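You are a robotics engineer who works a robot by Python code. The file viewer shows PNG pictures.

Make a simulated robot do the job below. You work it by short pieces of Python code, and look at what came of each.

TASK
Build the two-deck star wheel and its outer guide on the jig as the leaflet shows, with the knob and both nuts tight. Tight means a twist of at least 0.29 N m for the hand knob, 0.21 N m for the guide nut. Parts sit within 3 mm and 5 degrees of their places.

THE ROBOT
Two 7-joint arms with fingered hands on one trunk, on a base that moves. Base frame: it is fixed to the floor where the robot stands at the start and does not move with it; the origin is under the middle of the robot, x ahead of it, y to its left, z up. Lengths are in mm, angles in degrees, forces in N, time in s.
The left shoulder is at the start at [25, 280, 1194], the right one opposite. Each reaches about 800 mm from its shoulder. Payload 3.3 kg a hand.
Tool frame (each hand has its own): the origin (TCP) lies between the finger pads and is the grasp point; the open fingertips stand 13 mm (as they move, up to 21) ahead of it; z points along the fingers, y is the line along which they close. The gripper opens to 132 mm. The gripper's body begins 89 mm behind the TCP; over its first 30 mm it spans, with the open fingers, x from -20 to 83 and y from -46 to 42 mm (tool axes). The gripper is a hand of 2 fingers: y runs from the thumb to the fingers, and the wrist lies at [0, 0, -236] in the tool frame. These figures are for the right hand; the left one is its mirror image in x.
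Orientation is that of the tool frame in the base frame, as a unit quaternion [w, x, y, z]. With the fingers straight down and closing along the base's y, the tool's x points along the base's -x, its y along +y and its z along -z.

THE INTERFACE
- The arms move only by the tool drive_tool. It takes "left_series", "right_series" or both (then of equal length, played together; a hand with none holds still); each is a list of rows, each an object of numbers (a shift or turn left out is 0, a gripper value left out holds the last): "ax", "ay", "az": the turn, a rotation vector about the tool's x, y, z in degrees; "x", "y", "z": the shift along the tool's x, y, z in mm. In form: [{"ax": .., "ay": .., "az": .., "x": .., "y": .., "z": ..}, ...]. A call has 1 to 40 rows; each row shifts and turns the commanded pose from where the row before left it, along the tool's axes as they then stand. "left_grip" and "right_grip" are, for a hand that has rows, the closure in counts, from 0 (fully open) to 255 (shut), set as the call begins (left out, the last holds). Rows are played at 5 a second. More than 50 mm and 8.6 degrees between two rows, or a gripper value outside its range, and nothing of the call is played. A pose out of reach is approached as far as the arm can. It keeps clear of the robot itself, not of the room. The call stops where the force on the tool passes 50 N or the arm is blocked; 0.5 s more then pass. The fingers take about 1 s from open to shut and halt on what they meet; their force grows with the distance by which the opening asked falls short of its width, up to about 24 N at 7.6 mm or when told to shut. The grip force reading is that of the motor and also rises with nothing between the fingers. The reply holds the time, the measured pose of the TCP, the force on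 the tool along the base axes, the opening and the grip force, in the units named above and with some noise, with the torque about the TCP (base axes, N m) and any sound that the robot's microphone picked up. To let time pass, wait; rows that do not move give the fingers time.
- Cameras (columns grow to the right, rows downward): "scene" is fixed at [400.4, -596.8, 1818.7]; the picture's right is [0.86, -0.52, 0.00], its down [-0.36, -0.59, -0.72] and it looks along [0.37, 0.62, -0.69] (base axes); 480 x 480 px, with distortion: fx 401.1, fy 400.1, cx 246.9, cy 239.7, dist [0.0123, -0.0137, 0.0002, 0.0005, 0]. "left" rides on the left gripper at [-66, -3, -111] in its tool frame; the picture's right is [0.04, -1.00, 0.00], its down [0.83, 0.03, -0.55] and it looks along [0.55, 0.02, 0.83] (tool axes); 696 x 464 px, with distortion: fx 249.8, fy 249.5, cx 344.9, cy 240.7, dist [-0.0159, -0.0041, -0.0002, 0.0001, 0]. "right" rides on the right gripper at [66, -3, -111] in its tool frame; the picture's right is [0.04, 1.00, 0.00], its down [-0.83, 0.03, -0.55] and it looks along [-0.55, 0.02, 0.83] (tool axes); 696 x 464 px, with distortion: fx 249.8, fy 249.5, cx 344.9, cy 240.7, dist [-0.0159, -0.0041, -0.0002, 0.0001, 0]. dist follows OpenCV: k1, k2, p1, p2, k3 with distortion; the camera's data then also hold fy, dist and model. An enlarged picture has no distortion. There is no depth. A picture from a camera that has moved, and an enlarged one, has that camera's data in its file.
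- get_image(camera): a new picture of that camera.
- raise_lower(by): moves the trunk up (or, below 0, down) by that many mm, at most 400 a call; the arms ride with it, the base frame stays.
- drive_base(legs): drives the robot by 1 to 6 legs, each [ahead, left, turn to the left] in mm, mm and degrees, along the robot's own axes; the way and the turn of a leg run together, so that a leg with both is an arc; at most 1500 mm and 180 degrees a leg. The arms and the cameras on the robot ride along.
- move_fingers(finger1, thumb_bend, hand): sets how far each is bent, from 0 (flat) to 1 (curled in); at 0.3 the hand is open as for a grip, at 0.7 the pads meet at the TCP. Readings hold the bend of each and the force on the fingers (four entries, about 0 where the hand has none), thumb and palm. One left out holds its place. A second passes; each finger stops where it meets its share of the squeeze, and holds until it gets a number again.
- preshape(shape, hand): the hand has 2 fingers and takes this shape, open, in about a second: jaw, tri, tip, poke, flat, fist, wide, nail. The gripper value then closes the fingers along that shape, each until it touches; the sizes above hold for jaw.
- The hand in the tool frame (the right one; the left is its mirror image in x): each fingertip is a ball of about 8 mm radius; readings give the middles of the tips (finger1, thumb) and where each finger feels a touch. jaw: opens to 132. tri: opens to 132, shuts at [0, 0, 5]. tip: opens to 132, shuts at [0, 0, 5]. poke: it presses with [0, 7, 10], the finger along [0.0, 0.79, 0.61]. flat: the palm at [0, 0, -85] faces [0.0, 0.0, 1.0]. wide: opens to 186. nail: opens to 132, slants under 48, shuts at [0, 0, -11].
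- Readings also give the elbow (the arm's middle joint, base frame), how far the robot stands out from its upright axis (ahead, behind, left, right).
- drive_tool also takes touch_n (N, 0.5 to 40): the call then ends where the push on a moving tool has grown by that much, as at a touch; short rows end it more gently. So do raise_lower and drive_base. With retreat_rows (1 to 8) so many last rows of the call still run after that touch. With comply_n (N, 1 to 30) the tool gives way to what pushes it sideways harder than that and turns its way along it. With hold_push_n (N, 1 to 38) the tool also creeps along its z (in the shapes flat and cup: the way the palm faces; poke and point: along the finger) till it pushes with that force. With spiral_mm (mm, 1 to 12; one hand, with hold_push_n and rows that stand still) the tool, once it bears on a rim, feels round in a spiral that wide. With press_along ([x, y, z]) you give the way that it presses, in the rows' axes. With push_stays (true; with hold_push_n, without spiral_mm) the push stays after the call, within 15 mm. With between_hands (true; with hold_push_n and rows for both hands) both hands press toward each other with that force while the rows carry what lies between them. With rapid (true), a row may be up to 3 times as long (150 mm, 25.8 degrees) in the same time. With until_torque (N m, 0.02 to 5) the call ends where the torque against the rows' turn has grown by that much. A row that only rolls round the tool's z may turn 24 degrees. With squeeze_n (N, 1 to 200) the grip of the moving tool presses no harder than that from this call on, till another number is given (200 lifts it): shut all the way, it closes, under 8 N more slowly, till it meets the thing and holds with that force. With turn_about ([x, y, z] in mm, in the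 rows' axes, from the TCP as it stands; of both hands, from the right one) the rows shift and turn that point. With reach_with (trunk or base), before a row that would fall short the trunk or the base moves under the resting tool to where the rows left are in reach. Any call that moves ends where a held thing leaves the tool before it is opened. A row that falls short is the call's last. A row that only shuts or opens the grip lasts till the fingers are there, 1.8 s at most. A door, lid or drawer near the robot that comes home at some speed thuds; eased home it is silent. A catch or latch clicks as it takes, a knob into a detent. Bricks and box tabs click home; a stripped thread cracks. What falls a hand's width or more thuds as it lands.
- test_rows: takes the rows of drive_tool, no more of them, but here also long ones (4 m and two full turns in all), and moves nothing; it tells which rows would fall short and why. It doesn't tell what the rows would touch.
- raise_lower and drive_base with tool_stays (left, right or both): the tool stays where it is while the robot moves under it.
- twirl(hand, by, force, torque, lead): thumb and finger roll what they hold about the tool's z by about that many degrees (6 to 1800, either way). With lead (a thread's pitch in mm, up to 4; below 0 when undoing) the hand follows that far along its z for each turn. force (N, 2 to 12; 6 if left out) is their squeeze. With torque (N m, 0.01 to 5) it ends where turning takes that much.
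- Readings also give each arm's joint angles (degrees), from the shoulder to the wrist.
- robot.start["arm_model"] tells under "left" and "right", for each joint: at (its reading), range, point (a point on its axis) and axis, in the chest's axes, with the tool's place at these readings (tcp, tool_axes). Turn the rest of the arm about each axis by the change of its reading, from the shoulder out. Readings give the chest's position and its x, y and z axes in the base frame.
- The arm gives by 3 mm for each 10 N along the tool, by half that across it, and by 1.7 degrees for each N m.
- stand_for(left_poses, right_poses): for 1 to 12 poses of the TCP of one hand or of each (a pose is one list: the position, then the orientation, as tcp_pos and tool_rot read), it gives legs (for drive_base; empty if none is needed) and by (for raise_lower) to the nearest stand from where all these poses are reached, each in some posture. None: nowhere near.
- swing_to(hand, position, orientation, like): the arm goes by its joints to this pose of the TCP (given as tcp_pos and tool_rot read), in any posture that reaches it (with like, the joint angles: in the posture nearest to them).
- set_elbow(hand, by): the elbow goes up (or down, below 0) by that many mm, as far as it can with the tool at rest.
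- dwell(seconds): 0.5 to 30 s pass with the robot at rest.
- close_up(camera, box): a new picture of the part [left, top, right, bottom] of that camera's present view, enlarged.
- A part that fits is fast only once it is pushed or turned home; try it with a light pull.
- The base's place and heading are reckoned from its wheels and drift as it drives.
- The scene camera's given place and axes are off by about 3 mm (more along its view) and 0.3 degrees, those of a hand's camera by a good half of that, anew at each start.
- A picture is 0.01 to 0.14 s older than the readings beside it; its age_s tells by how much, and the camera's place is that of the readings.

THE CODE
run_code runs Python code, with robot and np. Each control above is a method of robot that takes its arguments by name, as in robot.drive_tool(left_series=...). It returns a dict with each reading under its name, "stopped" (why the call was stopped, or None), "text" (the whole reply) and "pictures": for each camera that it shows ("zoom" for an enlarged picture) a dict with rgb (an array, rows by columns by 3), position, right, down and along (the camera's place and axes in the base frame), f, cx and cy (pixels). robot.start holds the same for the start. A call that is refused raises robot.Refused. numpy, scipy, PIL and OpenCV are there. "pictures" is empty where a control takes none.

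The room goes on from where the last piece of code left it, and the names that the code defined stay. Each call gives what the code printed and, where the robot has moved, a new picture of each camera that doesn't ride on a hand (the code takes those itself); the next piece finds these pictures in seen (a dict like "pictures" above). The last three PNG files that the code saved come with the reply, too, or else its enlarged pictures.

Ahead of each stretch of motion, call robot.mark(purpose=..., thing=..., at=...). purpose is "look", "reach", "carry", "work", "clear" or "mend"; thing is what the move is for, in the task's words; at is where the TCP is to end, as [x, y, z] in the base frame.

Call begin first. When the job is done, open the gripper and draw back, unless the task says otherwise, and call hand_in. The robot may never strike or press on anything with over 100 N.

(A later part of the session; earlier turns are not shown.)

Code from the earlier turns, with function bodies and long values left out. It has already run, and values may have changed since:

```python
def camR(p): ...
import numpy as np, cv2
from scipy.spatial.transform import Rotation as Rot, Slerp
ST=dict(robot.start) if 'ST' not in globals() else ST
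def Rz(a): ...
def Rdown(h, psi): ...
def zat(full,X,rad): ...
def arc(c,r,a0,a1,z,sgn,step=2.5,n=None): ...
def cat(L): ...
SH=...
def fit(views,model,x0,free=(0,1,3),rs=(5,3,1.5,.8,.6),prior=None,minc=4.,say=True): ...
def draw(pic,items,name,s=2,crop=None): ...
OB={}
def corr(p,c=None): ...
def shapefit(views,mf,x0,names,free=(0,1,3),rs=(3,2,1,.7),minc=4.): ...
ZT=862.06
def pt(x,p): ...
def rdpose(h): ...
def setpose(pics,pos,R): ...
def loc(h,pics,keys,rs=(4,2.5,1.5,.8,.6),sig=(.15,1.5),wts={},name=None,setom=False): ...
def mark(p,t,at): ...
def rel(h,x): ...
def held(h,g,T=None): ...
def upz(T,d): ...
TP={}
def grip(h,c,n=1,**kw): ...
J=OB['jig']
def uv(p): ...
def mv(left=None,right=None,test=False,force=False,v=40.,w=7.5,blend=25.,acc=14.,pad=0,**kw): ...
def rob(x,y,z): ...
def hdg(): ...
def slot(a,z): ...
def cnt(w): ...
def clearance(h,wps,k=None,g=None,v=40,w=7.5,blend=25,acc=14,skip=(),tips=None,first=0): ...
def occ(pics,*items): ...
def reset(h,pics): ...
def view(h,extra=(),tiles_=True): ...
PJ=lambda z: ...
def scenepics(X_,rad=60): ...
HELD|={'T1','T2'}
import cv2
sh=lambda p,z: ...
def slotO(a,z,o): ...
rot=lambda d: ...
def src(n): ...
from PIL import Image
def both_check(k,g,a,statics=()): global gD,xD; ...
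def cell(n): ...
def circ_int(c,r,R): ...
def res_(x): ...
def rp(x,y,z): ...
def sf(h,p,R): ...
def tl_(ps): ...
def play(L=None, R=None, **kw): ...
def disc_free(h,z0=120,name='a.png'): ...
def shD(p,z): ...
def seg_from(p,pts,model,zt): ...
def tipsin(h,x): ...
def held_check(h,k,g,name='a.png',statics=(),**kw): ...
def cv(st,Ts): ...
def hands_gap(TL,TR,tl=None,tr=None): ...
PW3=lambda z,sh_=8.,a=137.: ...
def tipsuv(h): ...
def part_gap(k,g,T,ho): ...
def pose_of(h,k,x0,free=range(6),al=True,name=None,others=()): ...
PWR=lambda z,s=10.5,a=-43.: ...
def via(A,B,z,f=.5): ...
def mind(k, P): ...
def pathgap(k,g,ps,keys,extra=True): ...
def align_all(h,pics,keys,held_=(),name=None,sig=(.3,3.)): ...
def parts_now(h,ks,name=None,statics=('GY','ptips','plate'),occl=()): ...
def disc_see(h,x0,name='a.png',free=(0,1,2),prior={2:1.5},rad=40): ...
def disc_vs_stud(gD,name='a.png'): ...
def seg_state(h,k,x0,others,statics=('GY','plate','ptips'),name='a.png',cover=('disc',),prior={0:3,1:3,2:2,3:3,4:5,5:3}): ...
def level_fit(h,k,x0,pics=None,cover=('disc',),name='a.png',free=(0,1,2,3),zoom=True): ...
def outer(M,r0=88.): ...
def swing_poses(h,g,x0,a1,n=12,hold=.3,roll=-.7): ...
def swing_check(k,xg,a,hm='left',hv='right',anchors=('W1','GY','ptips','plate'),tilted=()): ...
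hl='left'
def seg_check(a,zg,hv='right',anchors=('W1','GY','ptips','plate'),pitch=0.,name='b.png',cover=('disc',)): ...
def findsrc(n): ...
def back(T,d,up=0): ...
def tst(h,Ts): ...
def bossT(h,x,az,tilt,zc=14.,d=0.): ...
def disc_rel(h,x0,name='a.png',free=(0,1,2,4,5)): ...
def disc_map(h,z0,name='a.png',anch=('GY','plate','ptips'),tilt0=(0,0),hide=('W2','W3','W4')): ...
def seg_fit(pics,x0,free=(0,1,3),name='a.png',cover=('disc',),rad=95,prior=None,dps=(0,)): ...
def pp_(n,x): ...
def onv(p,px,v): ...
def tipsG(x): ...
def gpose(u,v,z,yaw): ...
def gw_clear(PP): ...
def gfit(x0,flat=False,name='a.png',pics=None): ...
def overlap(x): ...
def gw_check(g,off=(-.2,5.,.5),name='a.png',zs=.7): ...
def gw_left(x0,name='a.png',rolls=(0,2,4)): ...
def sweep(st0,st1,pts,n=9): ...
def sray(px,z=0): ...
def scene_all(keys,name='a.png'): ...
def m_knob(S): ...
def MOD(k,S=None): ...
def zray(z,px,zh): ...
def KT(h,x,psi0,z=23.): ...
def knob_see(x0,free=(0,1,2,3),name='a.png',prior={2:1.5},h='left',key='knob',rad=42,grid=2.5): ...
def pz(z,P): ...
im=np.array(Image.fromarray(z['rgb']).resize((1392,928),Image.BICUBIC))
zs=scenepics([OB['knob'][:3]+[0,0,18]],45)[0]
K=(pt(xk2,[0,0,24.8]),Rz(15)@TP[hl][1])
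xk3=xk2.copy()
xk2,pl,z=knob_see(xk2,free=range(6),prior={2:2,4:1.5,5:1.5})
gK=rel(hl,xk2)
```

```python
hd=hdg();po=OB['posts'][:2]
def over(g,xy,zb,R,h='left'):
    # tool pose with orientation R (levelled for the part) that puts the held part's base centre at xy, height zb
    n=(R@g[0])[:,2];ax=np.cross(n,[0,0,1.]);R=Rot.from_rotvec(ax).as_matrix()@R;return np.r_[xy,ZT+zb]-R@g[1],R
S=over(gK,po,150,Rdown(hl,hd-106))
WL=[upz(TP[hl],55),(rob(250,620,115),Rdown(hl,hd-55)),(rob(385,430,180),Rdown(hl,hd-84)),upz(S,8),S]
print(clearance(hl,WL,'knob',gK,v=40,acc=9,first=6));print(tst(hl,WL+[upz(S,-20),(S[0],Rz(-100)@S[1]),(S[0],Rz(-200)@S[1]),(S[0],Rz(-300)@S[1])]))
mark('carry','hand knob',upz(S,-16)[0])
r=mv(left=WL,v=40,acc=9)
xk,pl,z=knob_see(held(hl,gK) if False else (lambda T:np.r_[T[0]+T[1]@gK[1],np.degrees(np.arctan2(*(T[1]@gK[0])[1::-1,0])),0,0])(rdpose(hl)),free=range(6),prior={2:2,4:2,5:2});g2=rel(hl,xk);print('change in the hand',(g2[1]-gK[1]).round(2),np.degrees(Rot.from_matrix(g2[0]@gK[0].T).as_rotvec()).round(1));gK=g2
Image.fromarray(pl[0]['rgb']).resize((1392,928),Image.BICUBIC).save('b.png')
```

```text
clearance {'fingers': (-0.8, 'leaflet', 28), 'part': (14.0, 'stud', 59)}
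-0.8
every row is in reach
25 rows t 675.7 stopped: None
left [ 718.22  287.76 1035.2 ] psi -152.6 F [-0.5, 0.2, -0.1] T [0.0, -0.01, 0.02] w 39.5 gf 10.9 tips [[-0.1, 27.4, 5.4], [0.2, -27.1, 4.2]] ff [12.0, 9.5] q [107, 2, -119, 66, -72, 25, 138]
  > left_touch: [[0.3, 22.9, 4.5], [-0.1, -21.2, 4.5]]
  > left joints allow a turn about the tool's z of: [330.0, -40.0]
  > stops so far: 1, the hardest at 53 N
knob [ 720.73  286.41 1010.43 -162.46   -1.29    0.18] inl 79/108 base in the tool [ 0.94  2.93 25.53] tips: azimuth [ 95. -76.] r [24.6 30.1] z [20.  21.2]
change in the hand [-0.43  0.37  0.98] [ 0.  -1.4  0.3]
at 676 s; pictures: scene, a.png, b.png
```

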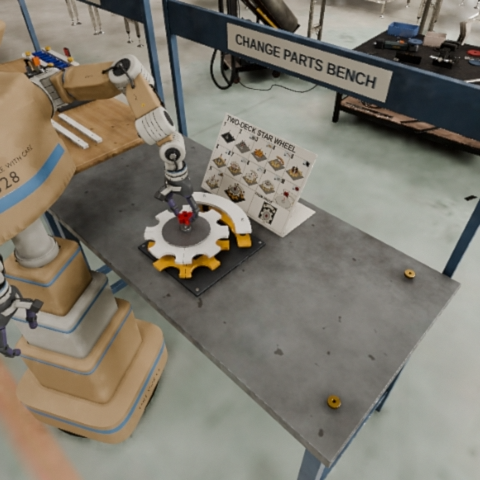

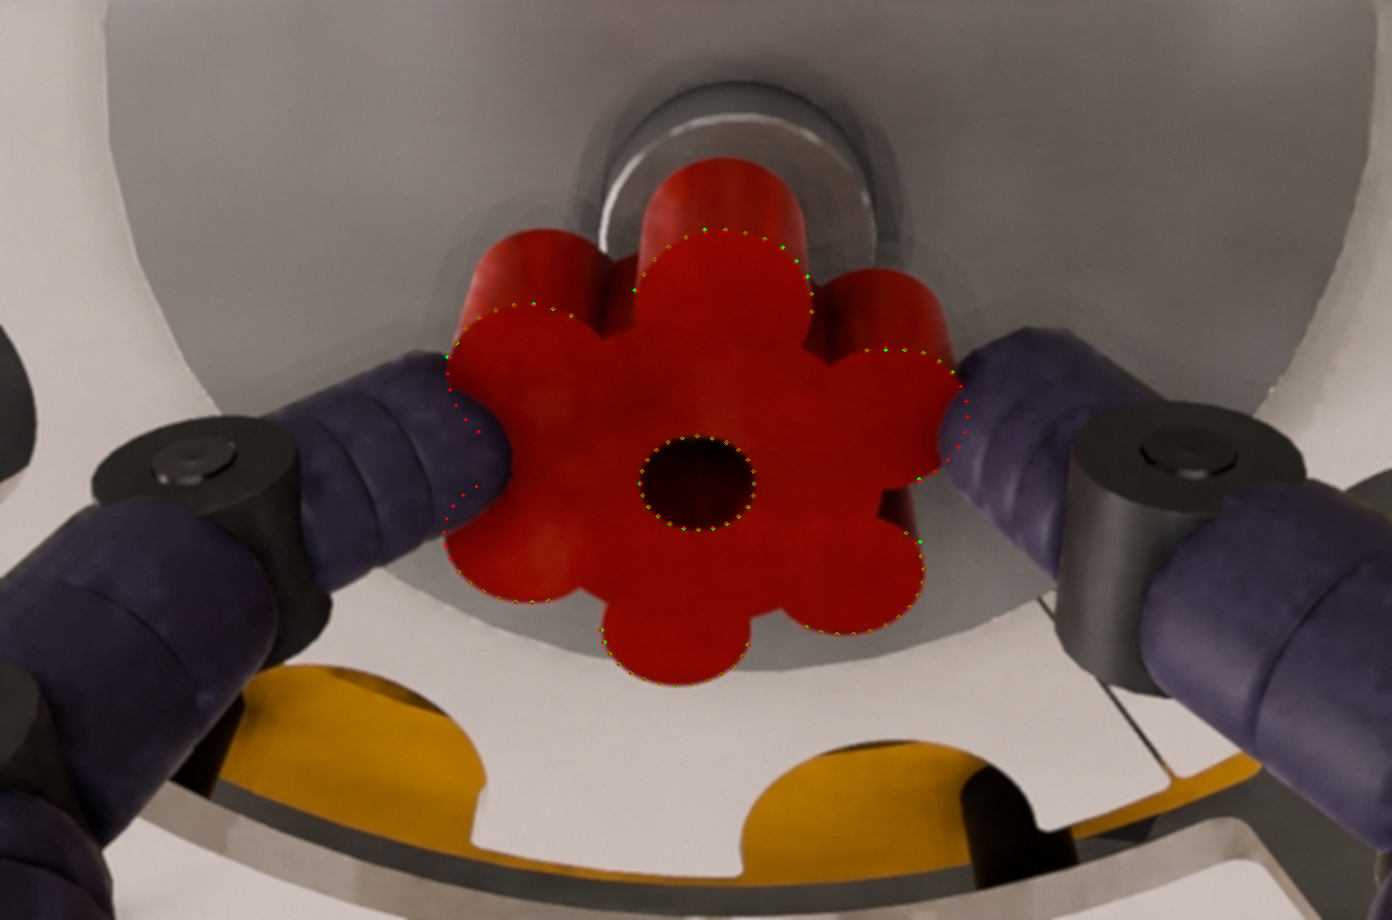

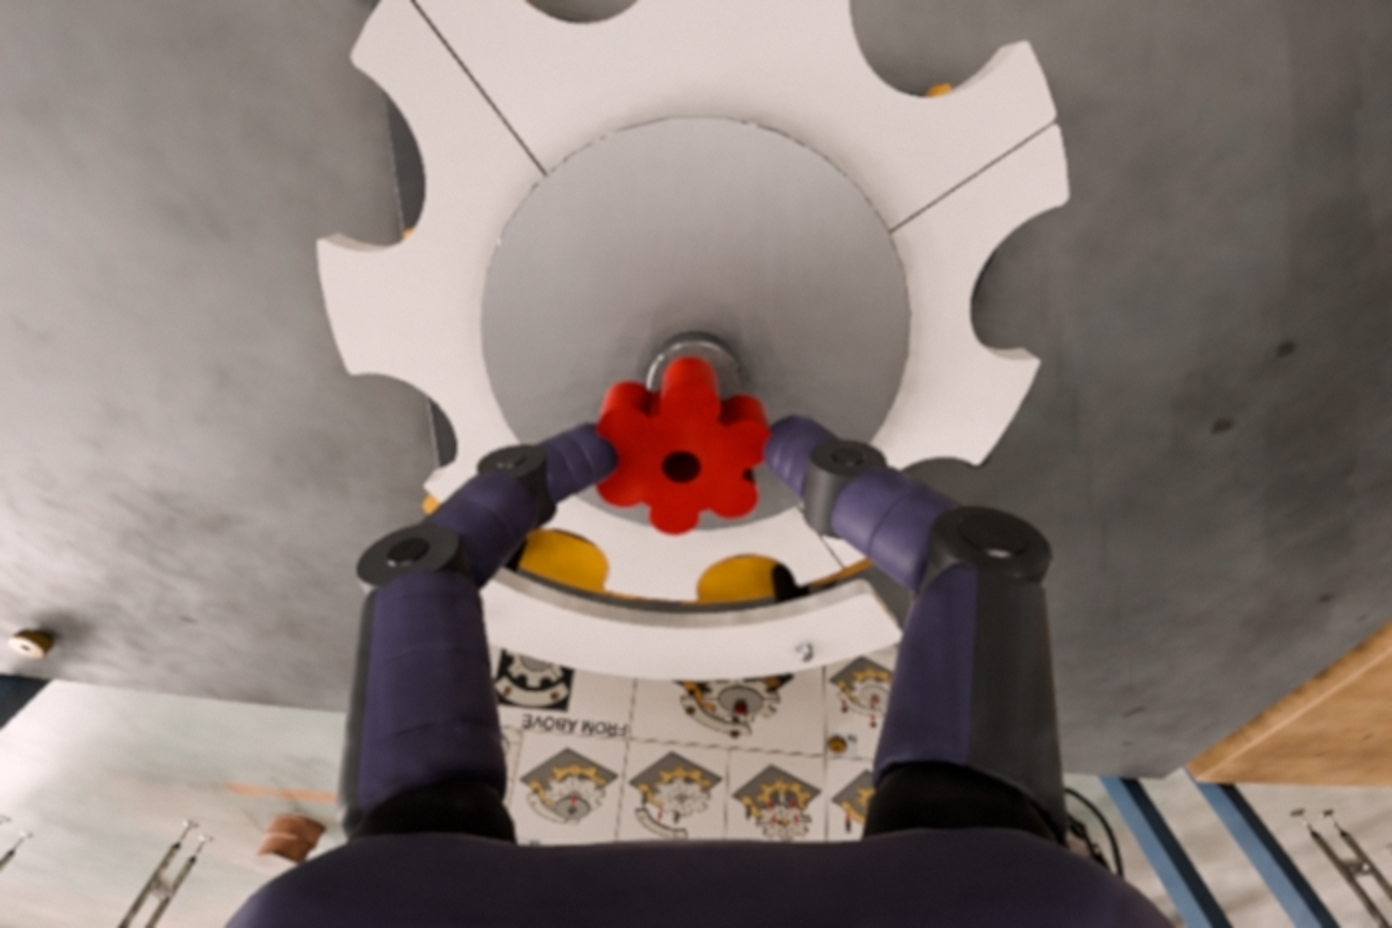

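```python
for k,a in(('W1',-90),('W2',0),('W3',90),('W4',180)):OB[k]=slot(a,100)
_MODo=MOD
def MOD(k,S=None):
    if k in('W1','W2','W3','W4') and OUTERW:return outer(_MODo(k,S),80)
    return _MODo(k,S)
OUTERW=True
def wheel_loc(h,pics,held_=(),off=(0,0,0),rs=(6,4,2.5,1.5,.8,.6),name=None,setom=False,keys=('W1','W2','W3','W4','disc','GW')):
    reset(h,pics);setpose(pics,pics[0]['position']+np.array(off,float),camR(pics[0]));occ(pics);caps0=pics[0]['caps']
    return loc(h,pics,list(keys),rs=rs,sig=(.4,6.),name=name,setom=setom)
O=wheel_loc(hl,pl,name='a.png',setom=True);xk=held(hl,gK);print('knob - stud',(Rz(-J[3])@(xk[:3]-np.r_[po,ZT])).round(2),xk[4:].round(1))
sp=scenepics([np.r_[po,ZT+150]],48);xs,Os=fit(sp,MOD('knob'),xk,free=(0,1),rs=(3,2,1,.6),minc=2.);print('scene: knob - stud',(Rz(-J[3])@(xs[:3]-np.r_[po,ZT])).round(2));draw(sp[0],[(MOD('knob'),xs,Os[0]),(MOD('disc'),OB['disc'])],'b.png',s=2)
```

```text
loc left [ 716.56  285.67 1037.11] psi -152.76 lean [1.8  0.84] | -readings [-1.18 -2.47  1.2 ] [-0.11  0.   -0.2 ] | -planned [-1.18 -2.47  1.2 ] | {'W1': (81, 0.11), 'W2': (77, 0.21), 'W3': (73, 0.11), 'W4': (71, 0.16), 'disc': (46, 0.29), 'GW': (132, 0.07)}
OM [-5.1  -8.41 -1.27]
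knob - stud [  0.91  -2.51 149.58] [-1.3  0.3]
fit [ 720.53  280.59 1011.64 -162.66   -1.33    0.29] n 84/108 inl 43 med 0.238
scene: knob - stud [  1.    -5.93 149.58]
at 676 s; pictures: a.png, b.png
```

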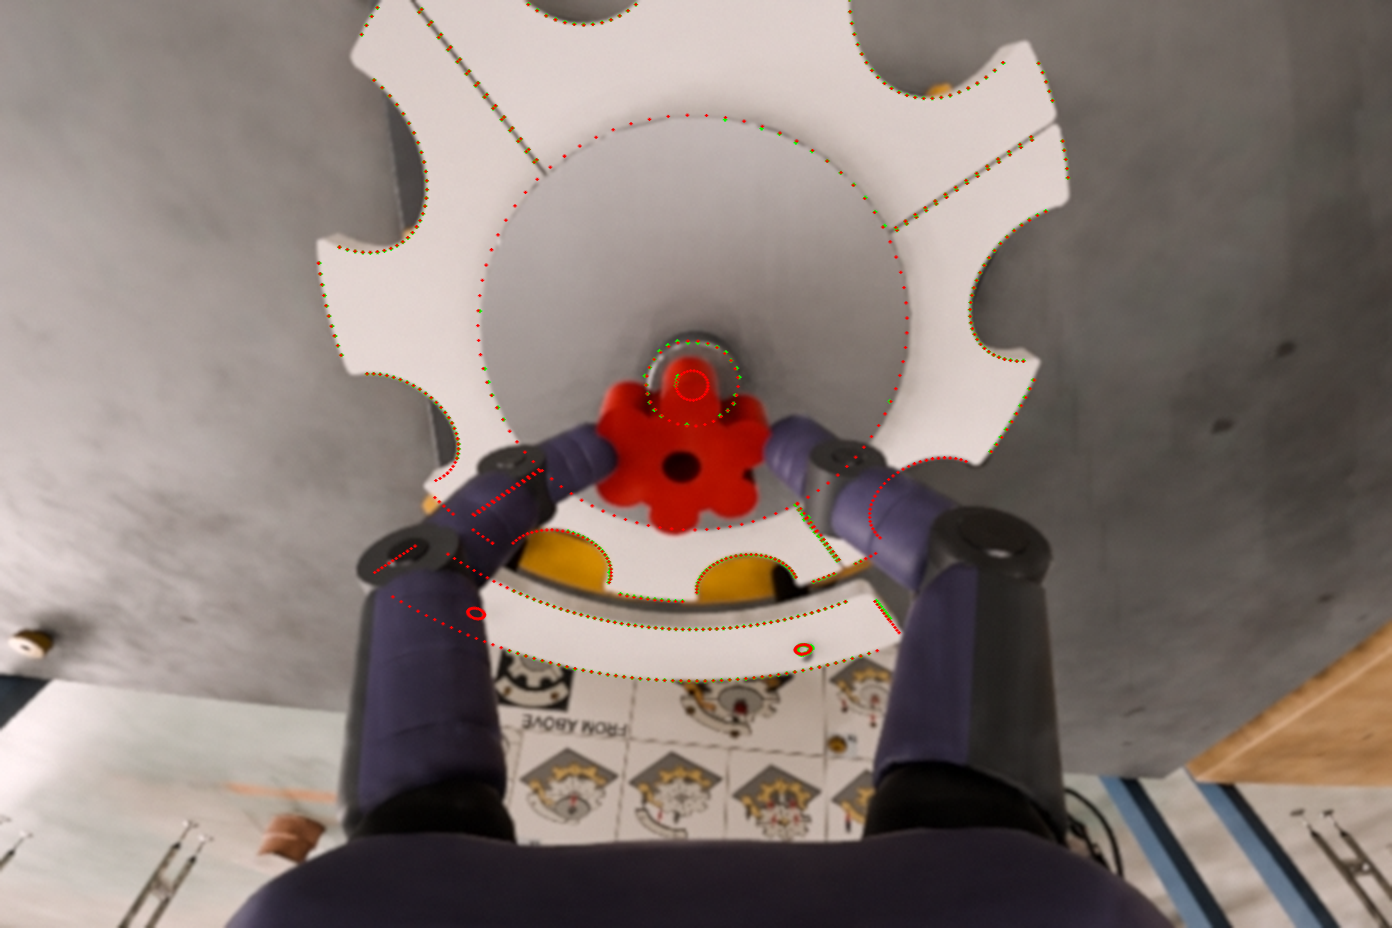

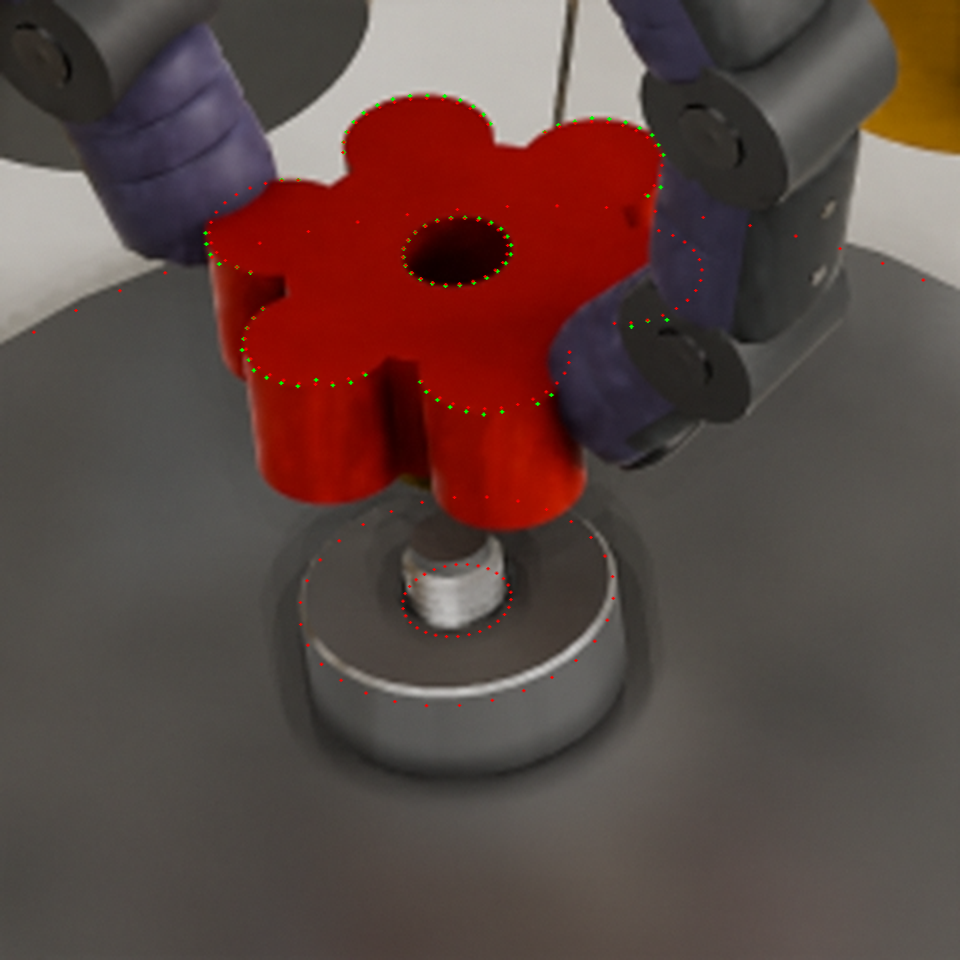

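```python
def m_boss(S=SH,rim=True):
    L=[(*arc((0,0),S['dbR'],0,360,S['dbh']-.5,1,n=60),0)]
    if rim:L.append((*arc((0,0),S['dR'],0,360,S['dt'],1,n=120),0))
    return cat(L)
def m_stud():return cat([(*arc((0,0),SH['sr'],0,360,SH['sz'],1,n=30),0)])
pl=view(hl);O=wheel_loc(hl,pl,keys=('W1','W2','W3','W4','GW'),rs=(3,2,1.2,.8,.6));occ(pl,('knob',held(hl,gK))) if False else None
xd,Od=fit(pl,cat([(*arc((0,0),SH['dR'],0,360,SH['dt'],1,n=120),0)]),OB['disc'],free=(0,1),rs=(2,1.2,.8,.5),minc=2.);print('left: disc - nominal',(Rz(-J[3])@(xd-OB['disc'])[:3]).round(2))
sp=scenepics([np.r_[po,ZT+150]],48);sq=scenepics([np.r_[po,ZT+115]],95)
xs,Os=fit(sq,cat([(*arc((0,0),SH['dR'],0,360,SH['dt'],1,n=120),0)]),OB['disc'],free=(0,1),rs=(2,1.2,.8,.5),minc=2.);print('scene: disc - nominal',(Rz(-J[3])@(xs-OB['disc'])[:3]).round(2))
for px,zh in(((452,537),136),((458,592),127.3)):print('scene ray',uv(zray(sp[0],(px[0]/2,px[1]/2),zh))-uv(np.r_[po,0]))
zk=zat(pl[0],held(hl,gK)[:3]+[0,0,22],42);setpose([zk],pl[0]['position'],camR(pl[0]));zk['caps']=pl[0]['caps'];occ([zk])
xj,Oj=fit([[zk],sp],MOD('knob'),held(hl,gK),free=range(6),rs=(3,2,1.2,.8,.5),minc=2.,prior={4:3,5:3});print('joint: knob - nominal',(Rz(-J[3])@(xj[:3]-np.r_[po,ZT])).round(2),xj[4:].round(1))
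draw(sp[0],[(MOD('knob'),xj,Oj[1]),(m_stud(),PJ(0))],'b.png',s=2);draw(zk,[(MOD('knob'),xj,Oj[0]),(m_boss(),xd)],'a.png',s=2)
```

```text
loc left [ 716.56  285.69 1037.11] psi -152.76 lean [1.8  0.84] | -readings [-0.01  0.01  1.2 ] [-0.12 -0.    0.  ] | -planned [-0.01  0.01  1.2 ] | {'W1': (81, 0.12), 'W2': (77, 0.19), 'W3': (74, 0.12), 'W4': (71, 0.15), 'GW': (132, 0.07)}
fit [718.31 287.62 972.06   0.     0.     0.  ] n 95/120 inl 66 med 0.160
left: disc - nominal [0.71 1.43 0.  ]
fit [718.67 287.45 972.06   0.     0.     0.  ] n 113/120 inl 46 med 0.392
scene: disc - nominal [1.02 1.17 0.  ]
scene ray [ 0.18 -0.58]
scene ray [0.85 0.7 ]
fit [ 722.82  285.28 1007.88 -162.73    0.67   -0.16] n 175/216 inl 114 med 0.146
joint: knob - nominal [  4.44  -2.02 145.82] [ 0.7 -0.2]
at 676 s; pictures: b.png, a.png
```

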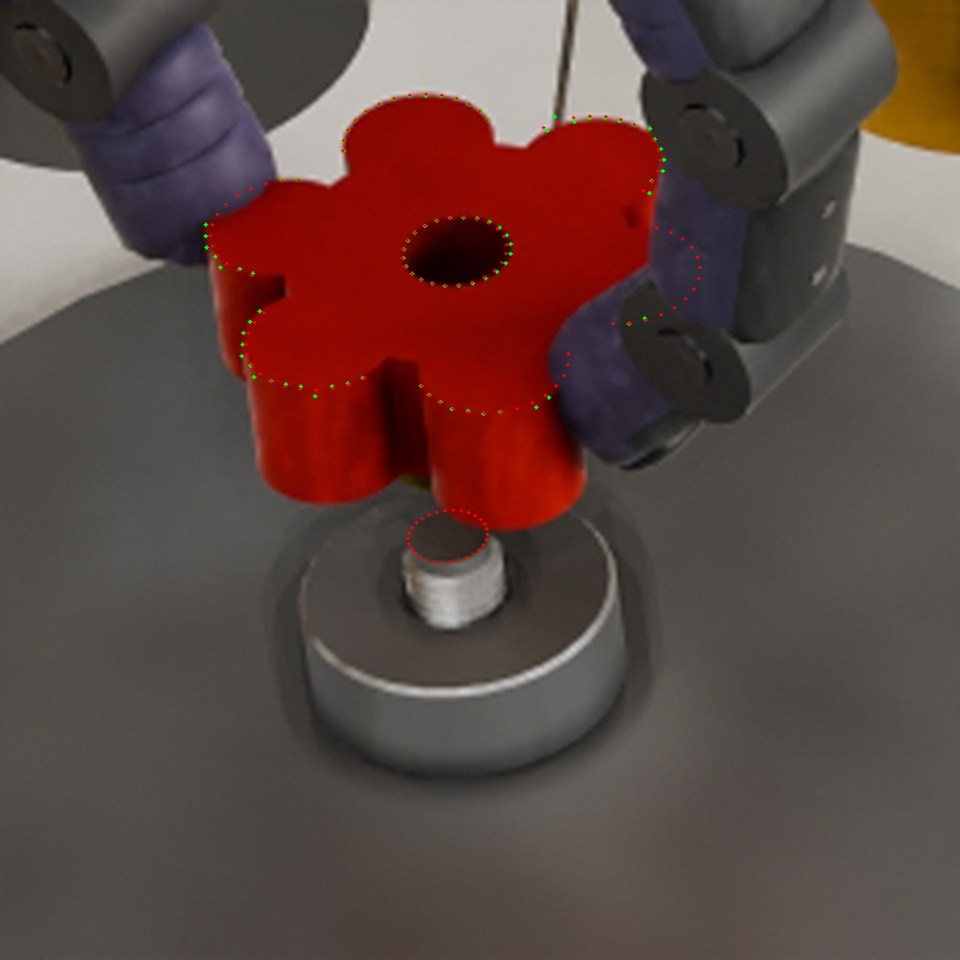

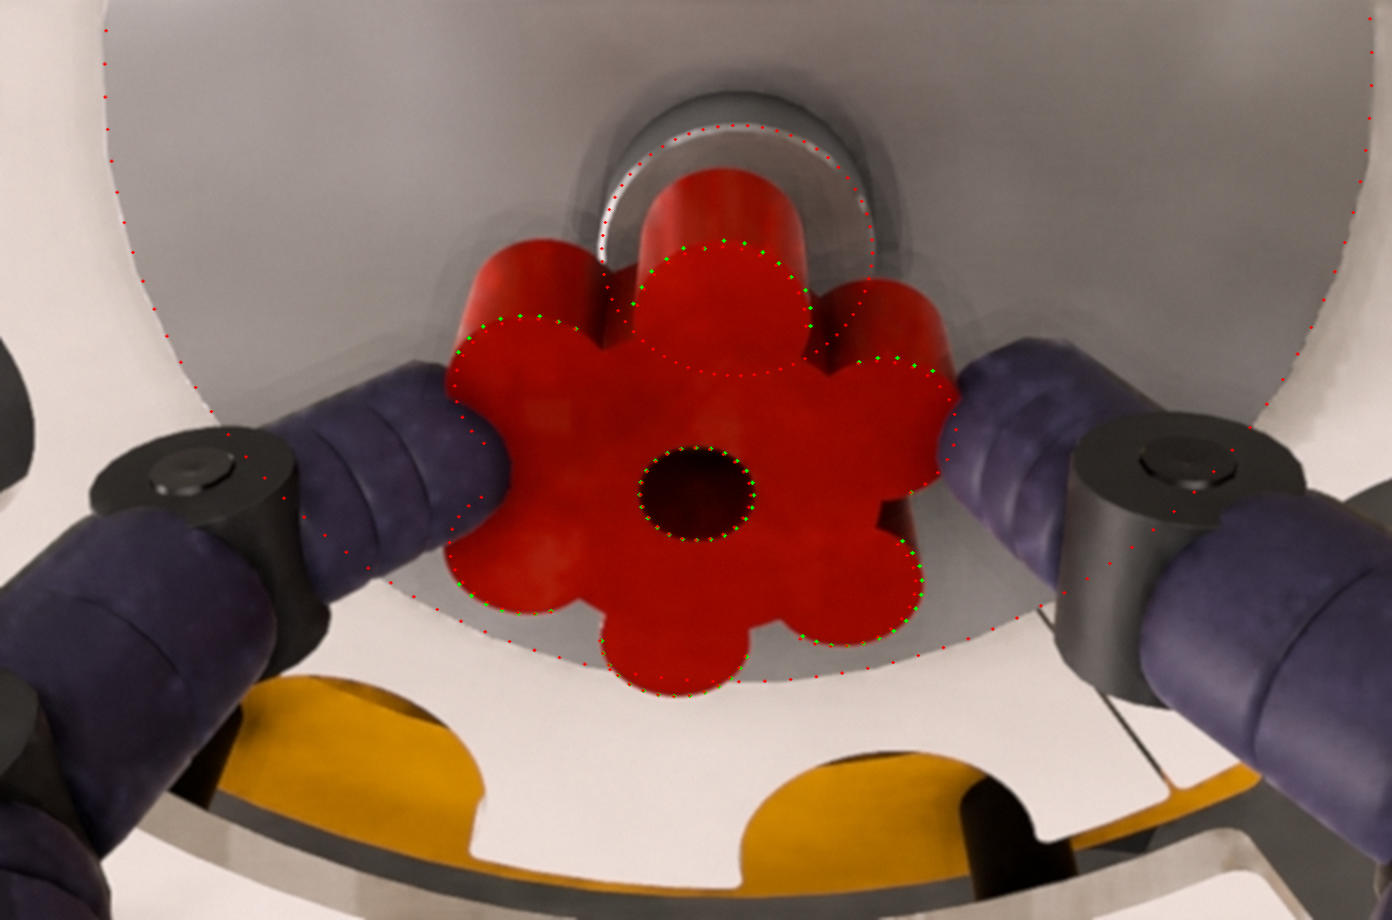

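```python
zs=sp[0];im=np.array(Image.fromarray(zs['rgb']).resize((960,960),Image.BICUBIC))
for t in ST['left_fingertips']:
    q,s=pz(zs,TP[hl][0]+TP[hl][1]@np.array(t));cv2.circle(im,tuple((q[0]*2+.5).astype(int).tolist()),int(16*s[0]),(0,255,0),1);cv2.circle(im,tuple((q[0]*2+.5).astype(int).tolist()),3,(0,255,0),-1)
Image.fromarray(im).save('a.png')
SH0=dict(SH);xj2,Oj=shapefit([[zk],sp],m_knob,xj,['kr','kc','khr'],free=range(6),rs=(1,.6,.4),minc=2.);print('knob - nominal',(Rz(-J[3])@(xj2[:3]-np.r_[po,ZT])).round(2));print(rel(hl,xj2)[1])
# height on the bench from the two earlier views is unknown; lobe height from the scene picture
for nm,px in(('lobe foot',(510,528)),('collar',(412,487))):
    print(nm,[(zh,round(float(np.linalg.norm((zray(zs,(px[0]/2,px[1]/2),zh)-xj2[:3])[:2])),1)) for zh in range(144,164,2)])
```

```text
[ 722.18  284.98 1007.58 -162.55   -1.27    0.3 ] {'kr': 7.5, 'kc': 18.2, 'khr': 5.34} 170 0.067
knob - nominal [  3.75  -2.13 145.52]
[ 3.65  3.16 29.67]
lobe foot [(144, 9.9), (146, 12.2), (148, 14.4), (150, 16.7), (152, 18.9), (154, 21.2), (156, 23.5), (158, 25.7), (160, 28.0), (162, 30.3)]
collar [(144, 7.2), (146, 8.0), (148, 9.4), (150, 11.0), (152, 12.9), (154, 14.8), (156, 16.9), (158, 19.0), (160, 21.2), (162, 23.4)]
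at 676 s; pictures: a.png
```

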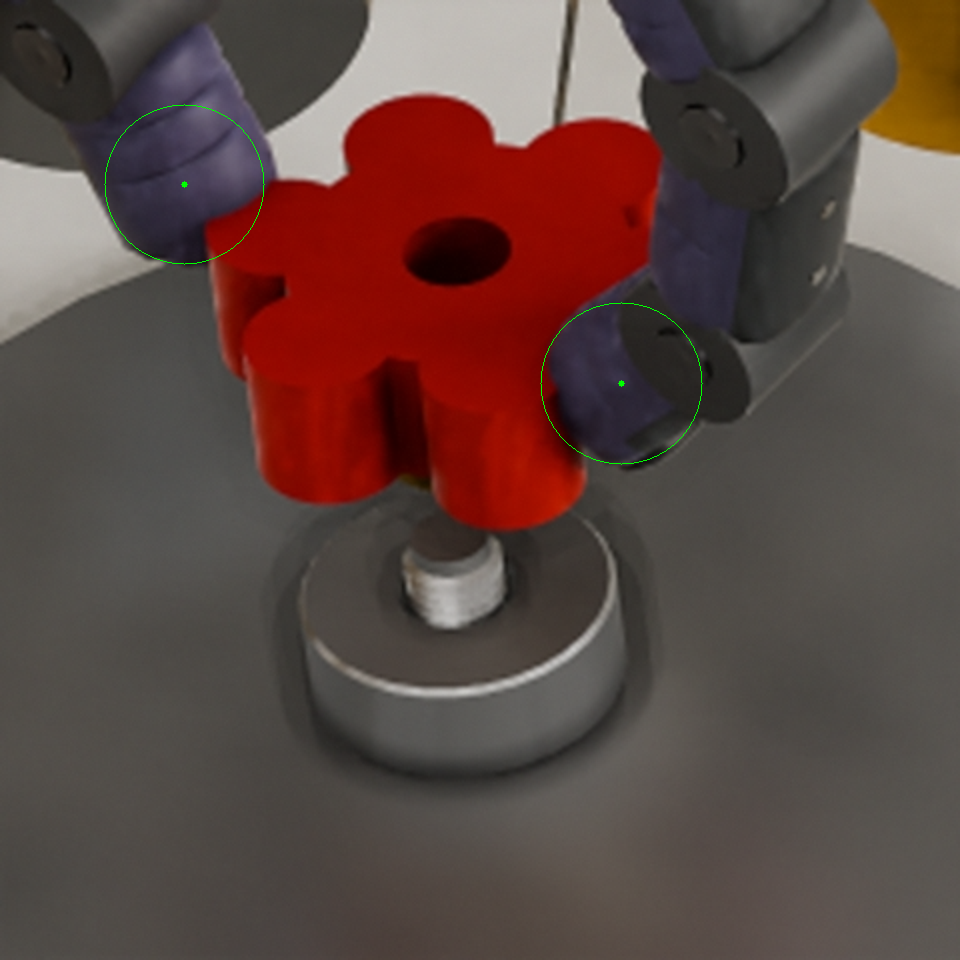

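```python
xk=xj2.copy();xk[:3]=pt(xj2,[0,0,26.5-22.3]);SH['kz']=22.3;gK=rel(hl,xk);print(gK[1])
studxy=(np.r_[po,0]+Rz(J[3])@[.5,.5,0])[:2]
S=over(gK,studxy,139,TP[hl][1])
r=play([(S[0]*[1,1,0]+[0,0,TP[hl][0][2]-3],S[1]),upz(S,3),S],None)
def knob_both(g,h='left',key='knob',tgt=None,off=(0,0,1.2),keys=('W1','W2','W3','W4','GW'),free=range(6),rad=42):
    pics=view(h);wheel_loc(h,pics,keys=keys,rs=(3,2,1.2,.8,.6),off=off);x0=held(h,g);M=MOD(key);zt=M[0][0,2]
    zk=zat(pics[0],pt(x0,[0,0,zt-4]),rad);setpose([zk],pics[0]['position'],camR(pics[0]));zk['caps']=pics[0]['caps'];occ([zk])
    sp=scenepics([pt(x0,[0,0,4])],rad+4);sp[0]['caps']=pics[0]['caps'] if False else sp[0].get('caps',[])
    xl,_=fit([zk],M,x0,free=free,rs=(2.5,1.5,.8,.5),minc=2.,prior={2:1.5,4:2,5:2},say=False);g=rel(h,xl)
    xj,Oj=fit([[zk],sp],M,xl,free=free,rs=(2,1.2,.8,.5),minc=2.,prior={4:2,5:2},say=False)
    for nm,x in(('hand cam',xl),('both',xj)):print(nm,'off the thread',(Rz(-J[3])@(x[:3]-np.r_[tgt,ZT])).round(2),'yaw %.1f'%x[3],'tilt',x[4:].round(1))
    print('in the tool',g[1].round(2));draw(sp[0],[(M,xj,Oj[1])],'b.png',s=2);draw(zk,[(M,xj,Oj[0])],'a.png',s=1.5);return xl,xj,g,pics
xl,xj,gK,pl=knob_both(gK,tgt=studxy)
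```

```text
[ 3.89  3.16 25.48]
t 676.6 stopped: None
left [ 710.18  287.43 1023.8 ] psi -152.8 F [-0.7, -0.1, -0.4] T [-0.01, 0.0, 0.04] w 38.9 gf 10.5 tips [[-0.1, 27.4, 5.4], [0.2, -27.1, 4.2]] ff [12.0, 9.4] q [106, 1, -119, 66, -72, 23, 139]
right [ 235.82   81.87 1038.6 ] psi -38.7 F [0.4, 0.2, -0.3] T [0.02, 0.03, 0.01] w 52.7 gf 0.0 tips [[-0.4, 34.3, 5.1], [-0.6, -34.4, 5.0]] ff [0.0, 0.0] q [123, 57, -124, 132, -74, 9, -118]
  > left_touch: [[-0.3, 22.9, 5.9], [0.3, -20.6, 4.0]]
  > left joints allow a turn about the tool's z of: [330.0, -40.0]
  > stops so far: 1, the hardest at 53 N
loc left [ 711.35  287.72 1025.87] psi -152.76 lean [2.72 1.6 ] | -readings [0.5  0.37 1.09] [-0.1   0.01 -0.04] | -planned [0.5  0.37 1.09] | {'W1': (79, 0.18), 'W2': (77, 0.16), 'W3': (75, 0.15), 'W4': (71, 0.14), 'GW': (130, 0.07)}
Traceback (most recent call last):
  File "code373", line 13, in <module>
    xl,xj,gK,pl=knob_both(gK,tgt=studxy)
                ~~~~~~~~~^^^^^^^^^^^^^^^
  File "code373", line 10, in knob_both
    xj,Oj=fit([[zk],sp],M,xl,free=free,rs=(2,1.2,.8,.5),minc=2.,prior={4:2,5:2},say=False)
          ~~~^^^^^^^^^^^^^^^^^^^^^^^^^^^^^^^^^^^^^^^^^^^^^^^^^^^^^^^^^^^^^^^^^^^^^^^^^^^^^
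  File "code74", line 11, in measure
    s,w,px=_measure1(pics,P,N,pol,r,cal,minc)
           ~~~~~~~~~^^^^^^^^^^^^^^^^^^^^^^^^^
TypeError: list indices must be integers or slices, not tuple
at 677 s; pictures: scene, 9408_zoom.png, 9409_zoom.png, 9411_zoom.png
```

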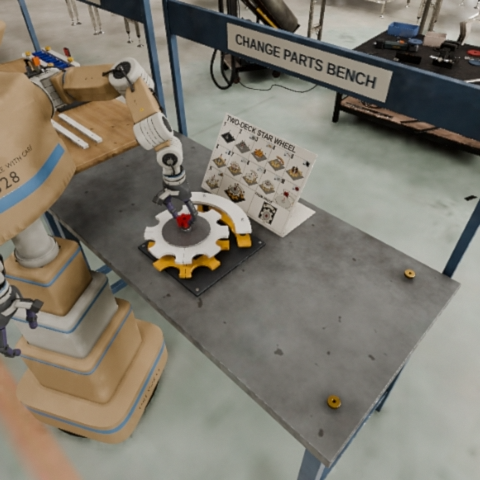

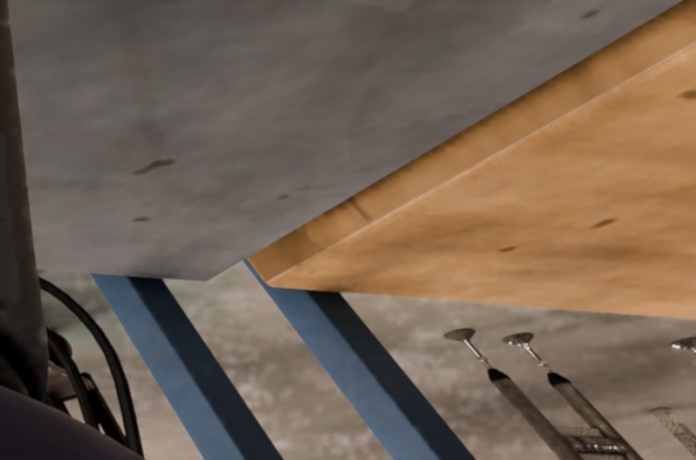

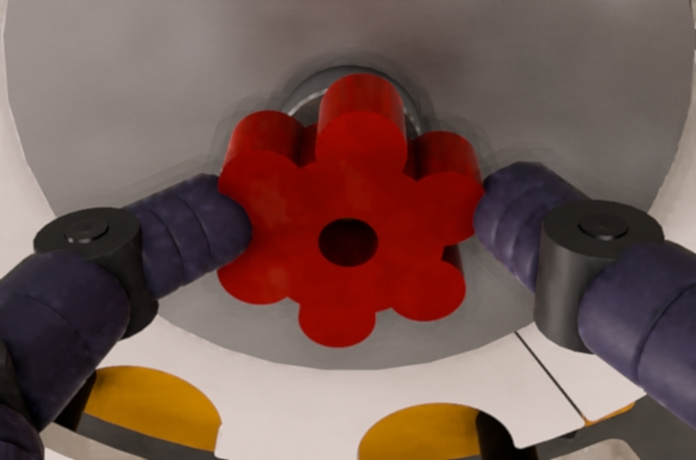

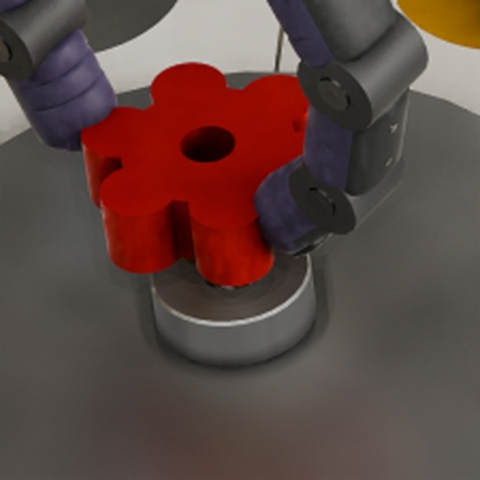

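```python
def knob_both(g,h='left',key='knob',tgt=None,off=(0,0,1.2),keys=('W1','W2','W3','W4','GW'),free=range(6),rad=42,scene=True):
    pics=view(h);wheel_loc(h,pics,keys=keys,rs=(3,2,1.2,.8,.6),off=off);x0=held(h,g);M=MOD(key);zt=M[0][0,2]
    zk=zat(pics[0],pt(x0,[0,0,zt-4]),rad);setpose([zk],pics[0]['position'],camR(pics[0]));zk['caps']=pics[0]['caps'];occ([zk])
    sp=scenepics([pt(x0,[0,0,8])],rad+4)
    xl,Ol=fit([zk],M,x0,free=free,rs=(2.5,1.5,.8,.5),minc=2.,prior={2:1.5,4:2,5:2},say=False);g=rel(h,xl)
    xj,Oj=fit([[zk],sp],M,xl,free=free,rs=(2,1.2,.8,.5),minc=2.,prior={4:2,5:2},say=False)
    for nm,x in(('hand cam',xl),('both',xj)):print(nm,'off the thread',(Rz(-J[3])@(x[:3]-np.r_[tgt,ZT])).round(2),'yaw %.1f'%x[3],'tilt',x[4:].round(1))
    print('in the tool',g[1].round(2));draw(sp[0],[(M,xj,Oj[1])],'b.png',s=2);draw(zk,[(M,xl,Ol[0])],'a.png',s=1.5);return xl,xj,g,pics
xl,xj,gK,pl=knob_both(gK,tgt=studxy)
```

```text
loc left [ 711.35  287.72 1025.87] psi -152.76 lean [2.72 1.6 ] | -readings [0.5  0.37 1.09] [-0.1   0.01 -0.04] | -planned [0.5  0.37 1.09] | {'W1': (79, 0.18), 'W2': (77, 0.17), 'W3': (75, 0.15), 'W4': (71, 0.14), 'GW': (130, 0.07)}
hand cam off the thread [ -0.88   0.95 138.8 ] yaw -162.6 tilt [-0.  -0.2]
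both off the thread [ -1.     0.93 138.9 ] yaw -162.6 tilt [-0.4 -0.2]
in the tool [ 3.69  3.11 25.25]
at 677 s; pictures: b.png, a.png
```

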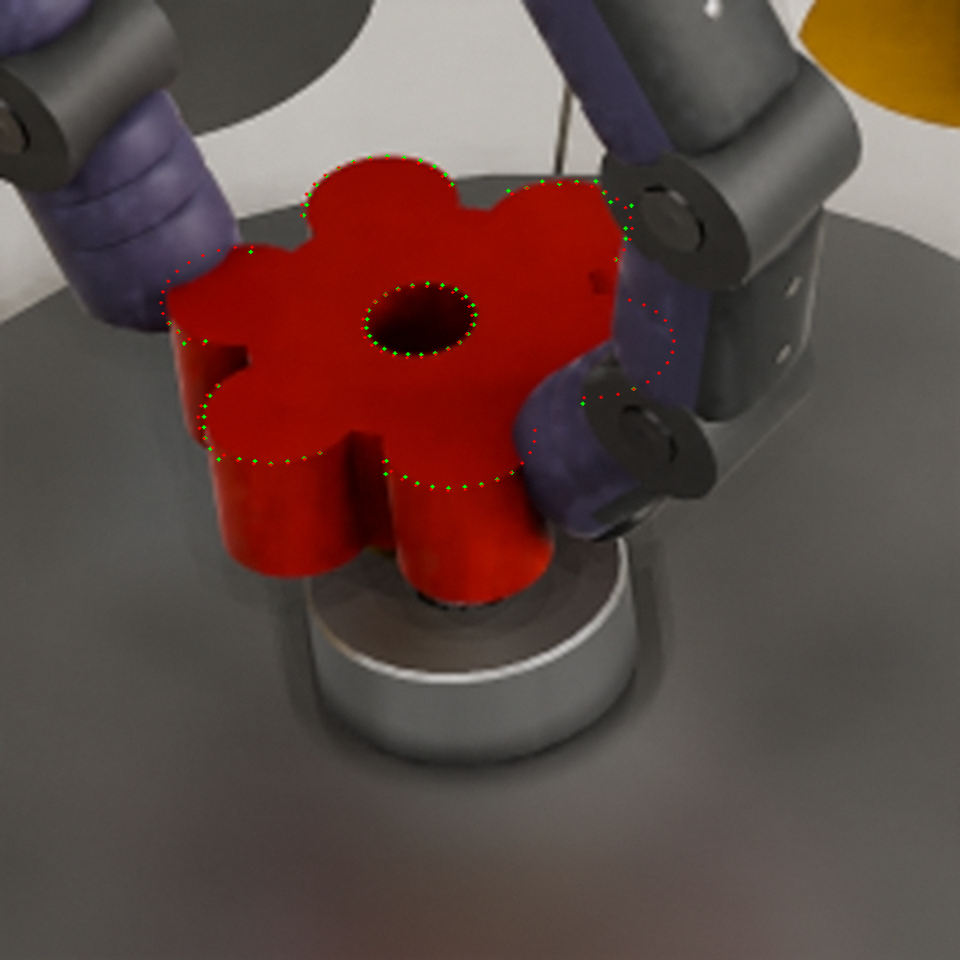

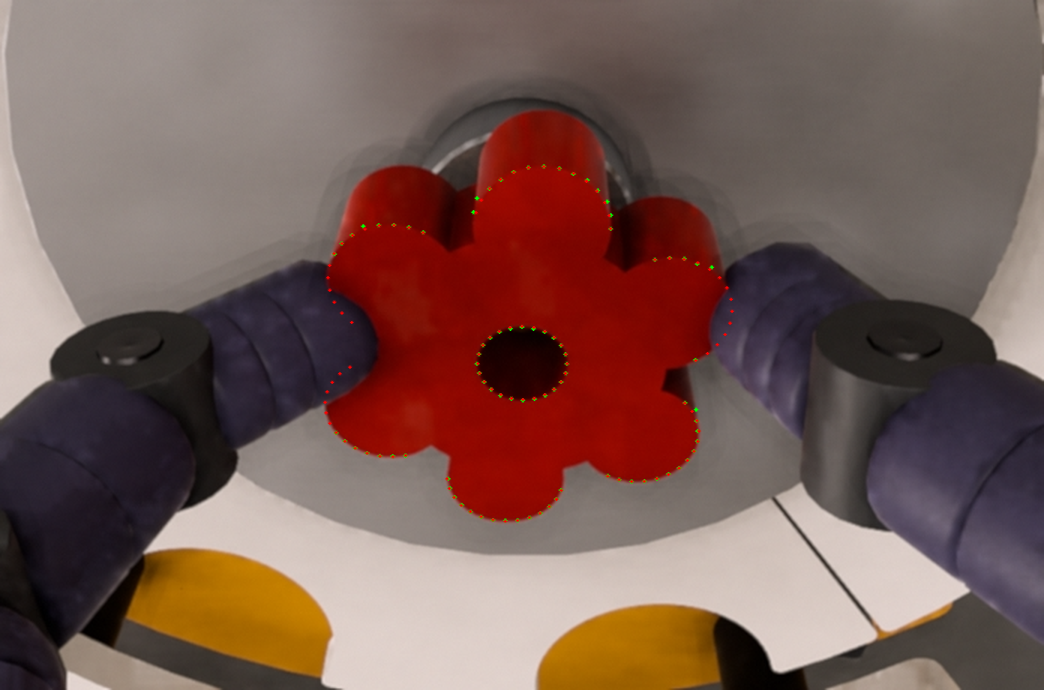

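```python
p0,R0=TP[hl];d=Rz(J[3])@np.array([.7,-.7,0])
r=play([(p0+d-[0,0,1.],R0)]+[(p0+d-[0,0,z_],R0) for z_ in(2.5,4,5.5,7,8.5)],None,touch_n=3.)
xl,xj,gK,pl=knob_both(gK,tgt=studxy)
```

```text
t 678.3 stopped: stopped in row 6 (left hand): the force on the tool changed by as much as was asked; the commanded pose now lies on the row's line, as far along as the tool got
left [ 712.46  286.58 1020.  ] psi -152.8 F [-1.1, 0.3, 1.3] T [0.04, -0.01, -0.03] w 38.9 gf 14.6 tips [[-0.1, 27.4, 5.4], [0.2, -27.1, 4.2]] ff [15.1, 13.2] q [105, 1, -119, 66, -72, 23, 139]
right [ 235.52   81.97 1038.5 ] psi -38.7 F [0.3, 0.1, -0.5] T [-0.01, 0.0, 0.0] w 52.7 gf 0.1 tips [[-0.4, 34.3, 5.1], [-0.6, -34.4, 5.0]] ff [0.1, 0.0] q [123, 57, -124, 131, -74, 9, -118]
  > left_touch: [[-0.1, 22.5, 5.2], [-0.1, -21.8, 3.4]]
  > left joints allow a turn about the tool's z of: [330.0, -40.0]
  > stops so far: 1, the hardest at 53 N
  > stopped in row 6 (left hand): the force on the tool changed by as much as was asked; the commanded pose now lies on the row's line, as far along as the tool got
loc left [ 712.47  287.26 1021.11] psi -152.80 lean [2.71 1.53] | -readings [0.17 0.78 0.67] [-0.06  0.01  0.  ] | -planned [0.17 0.78 0.67] | {'W1': (78, 0.19), 'W2': (77, 0.17), 'W3': (75, 0.14), 'W4': (70, 0.13), 'GW': (126, 0.07)}
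hand cam off the thread [ -0.22   0.31 134.41] yaw -162.6 tilt [-0.1  0.2]
both off the thread [ -0.08   0.31 134.26] yaw -162.4 tilt [-0.3  0.2]
in the tool [ 3.47  2.92 24.86]
at 678 s; pictures: scene, b.png, a.png
```

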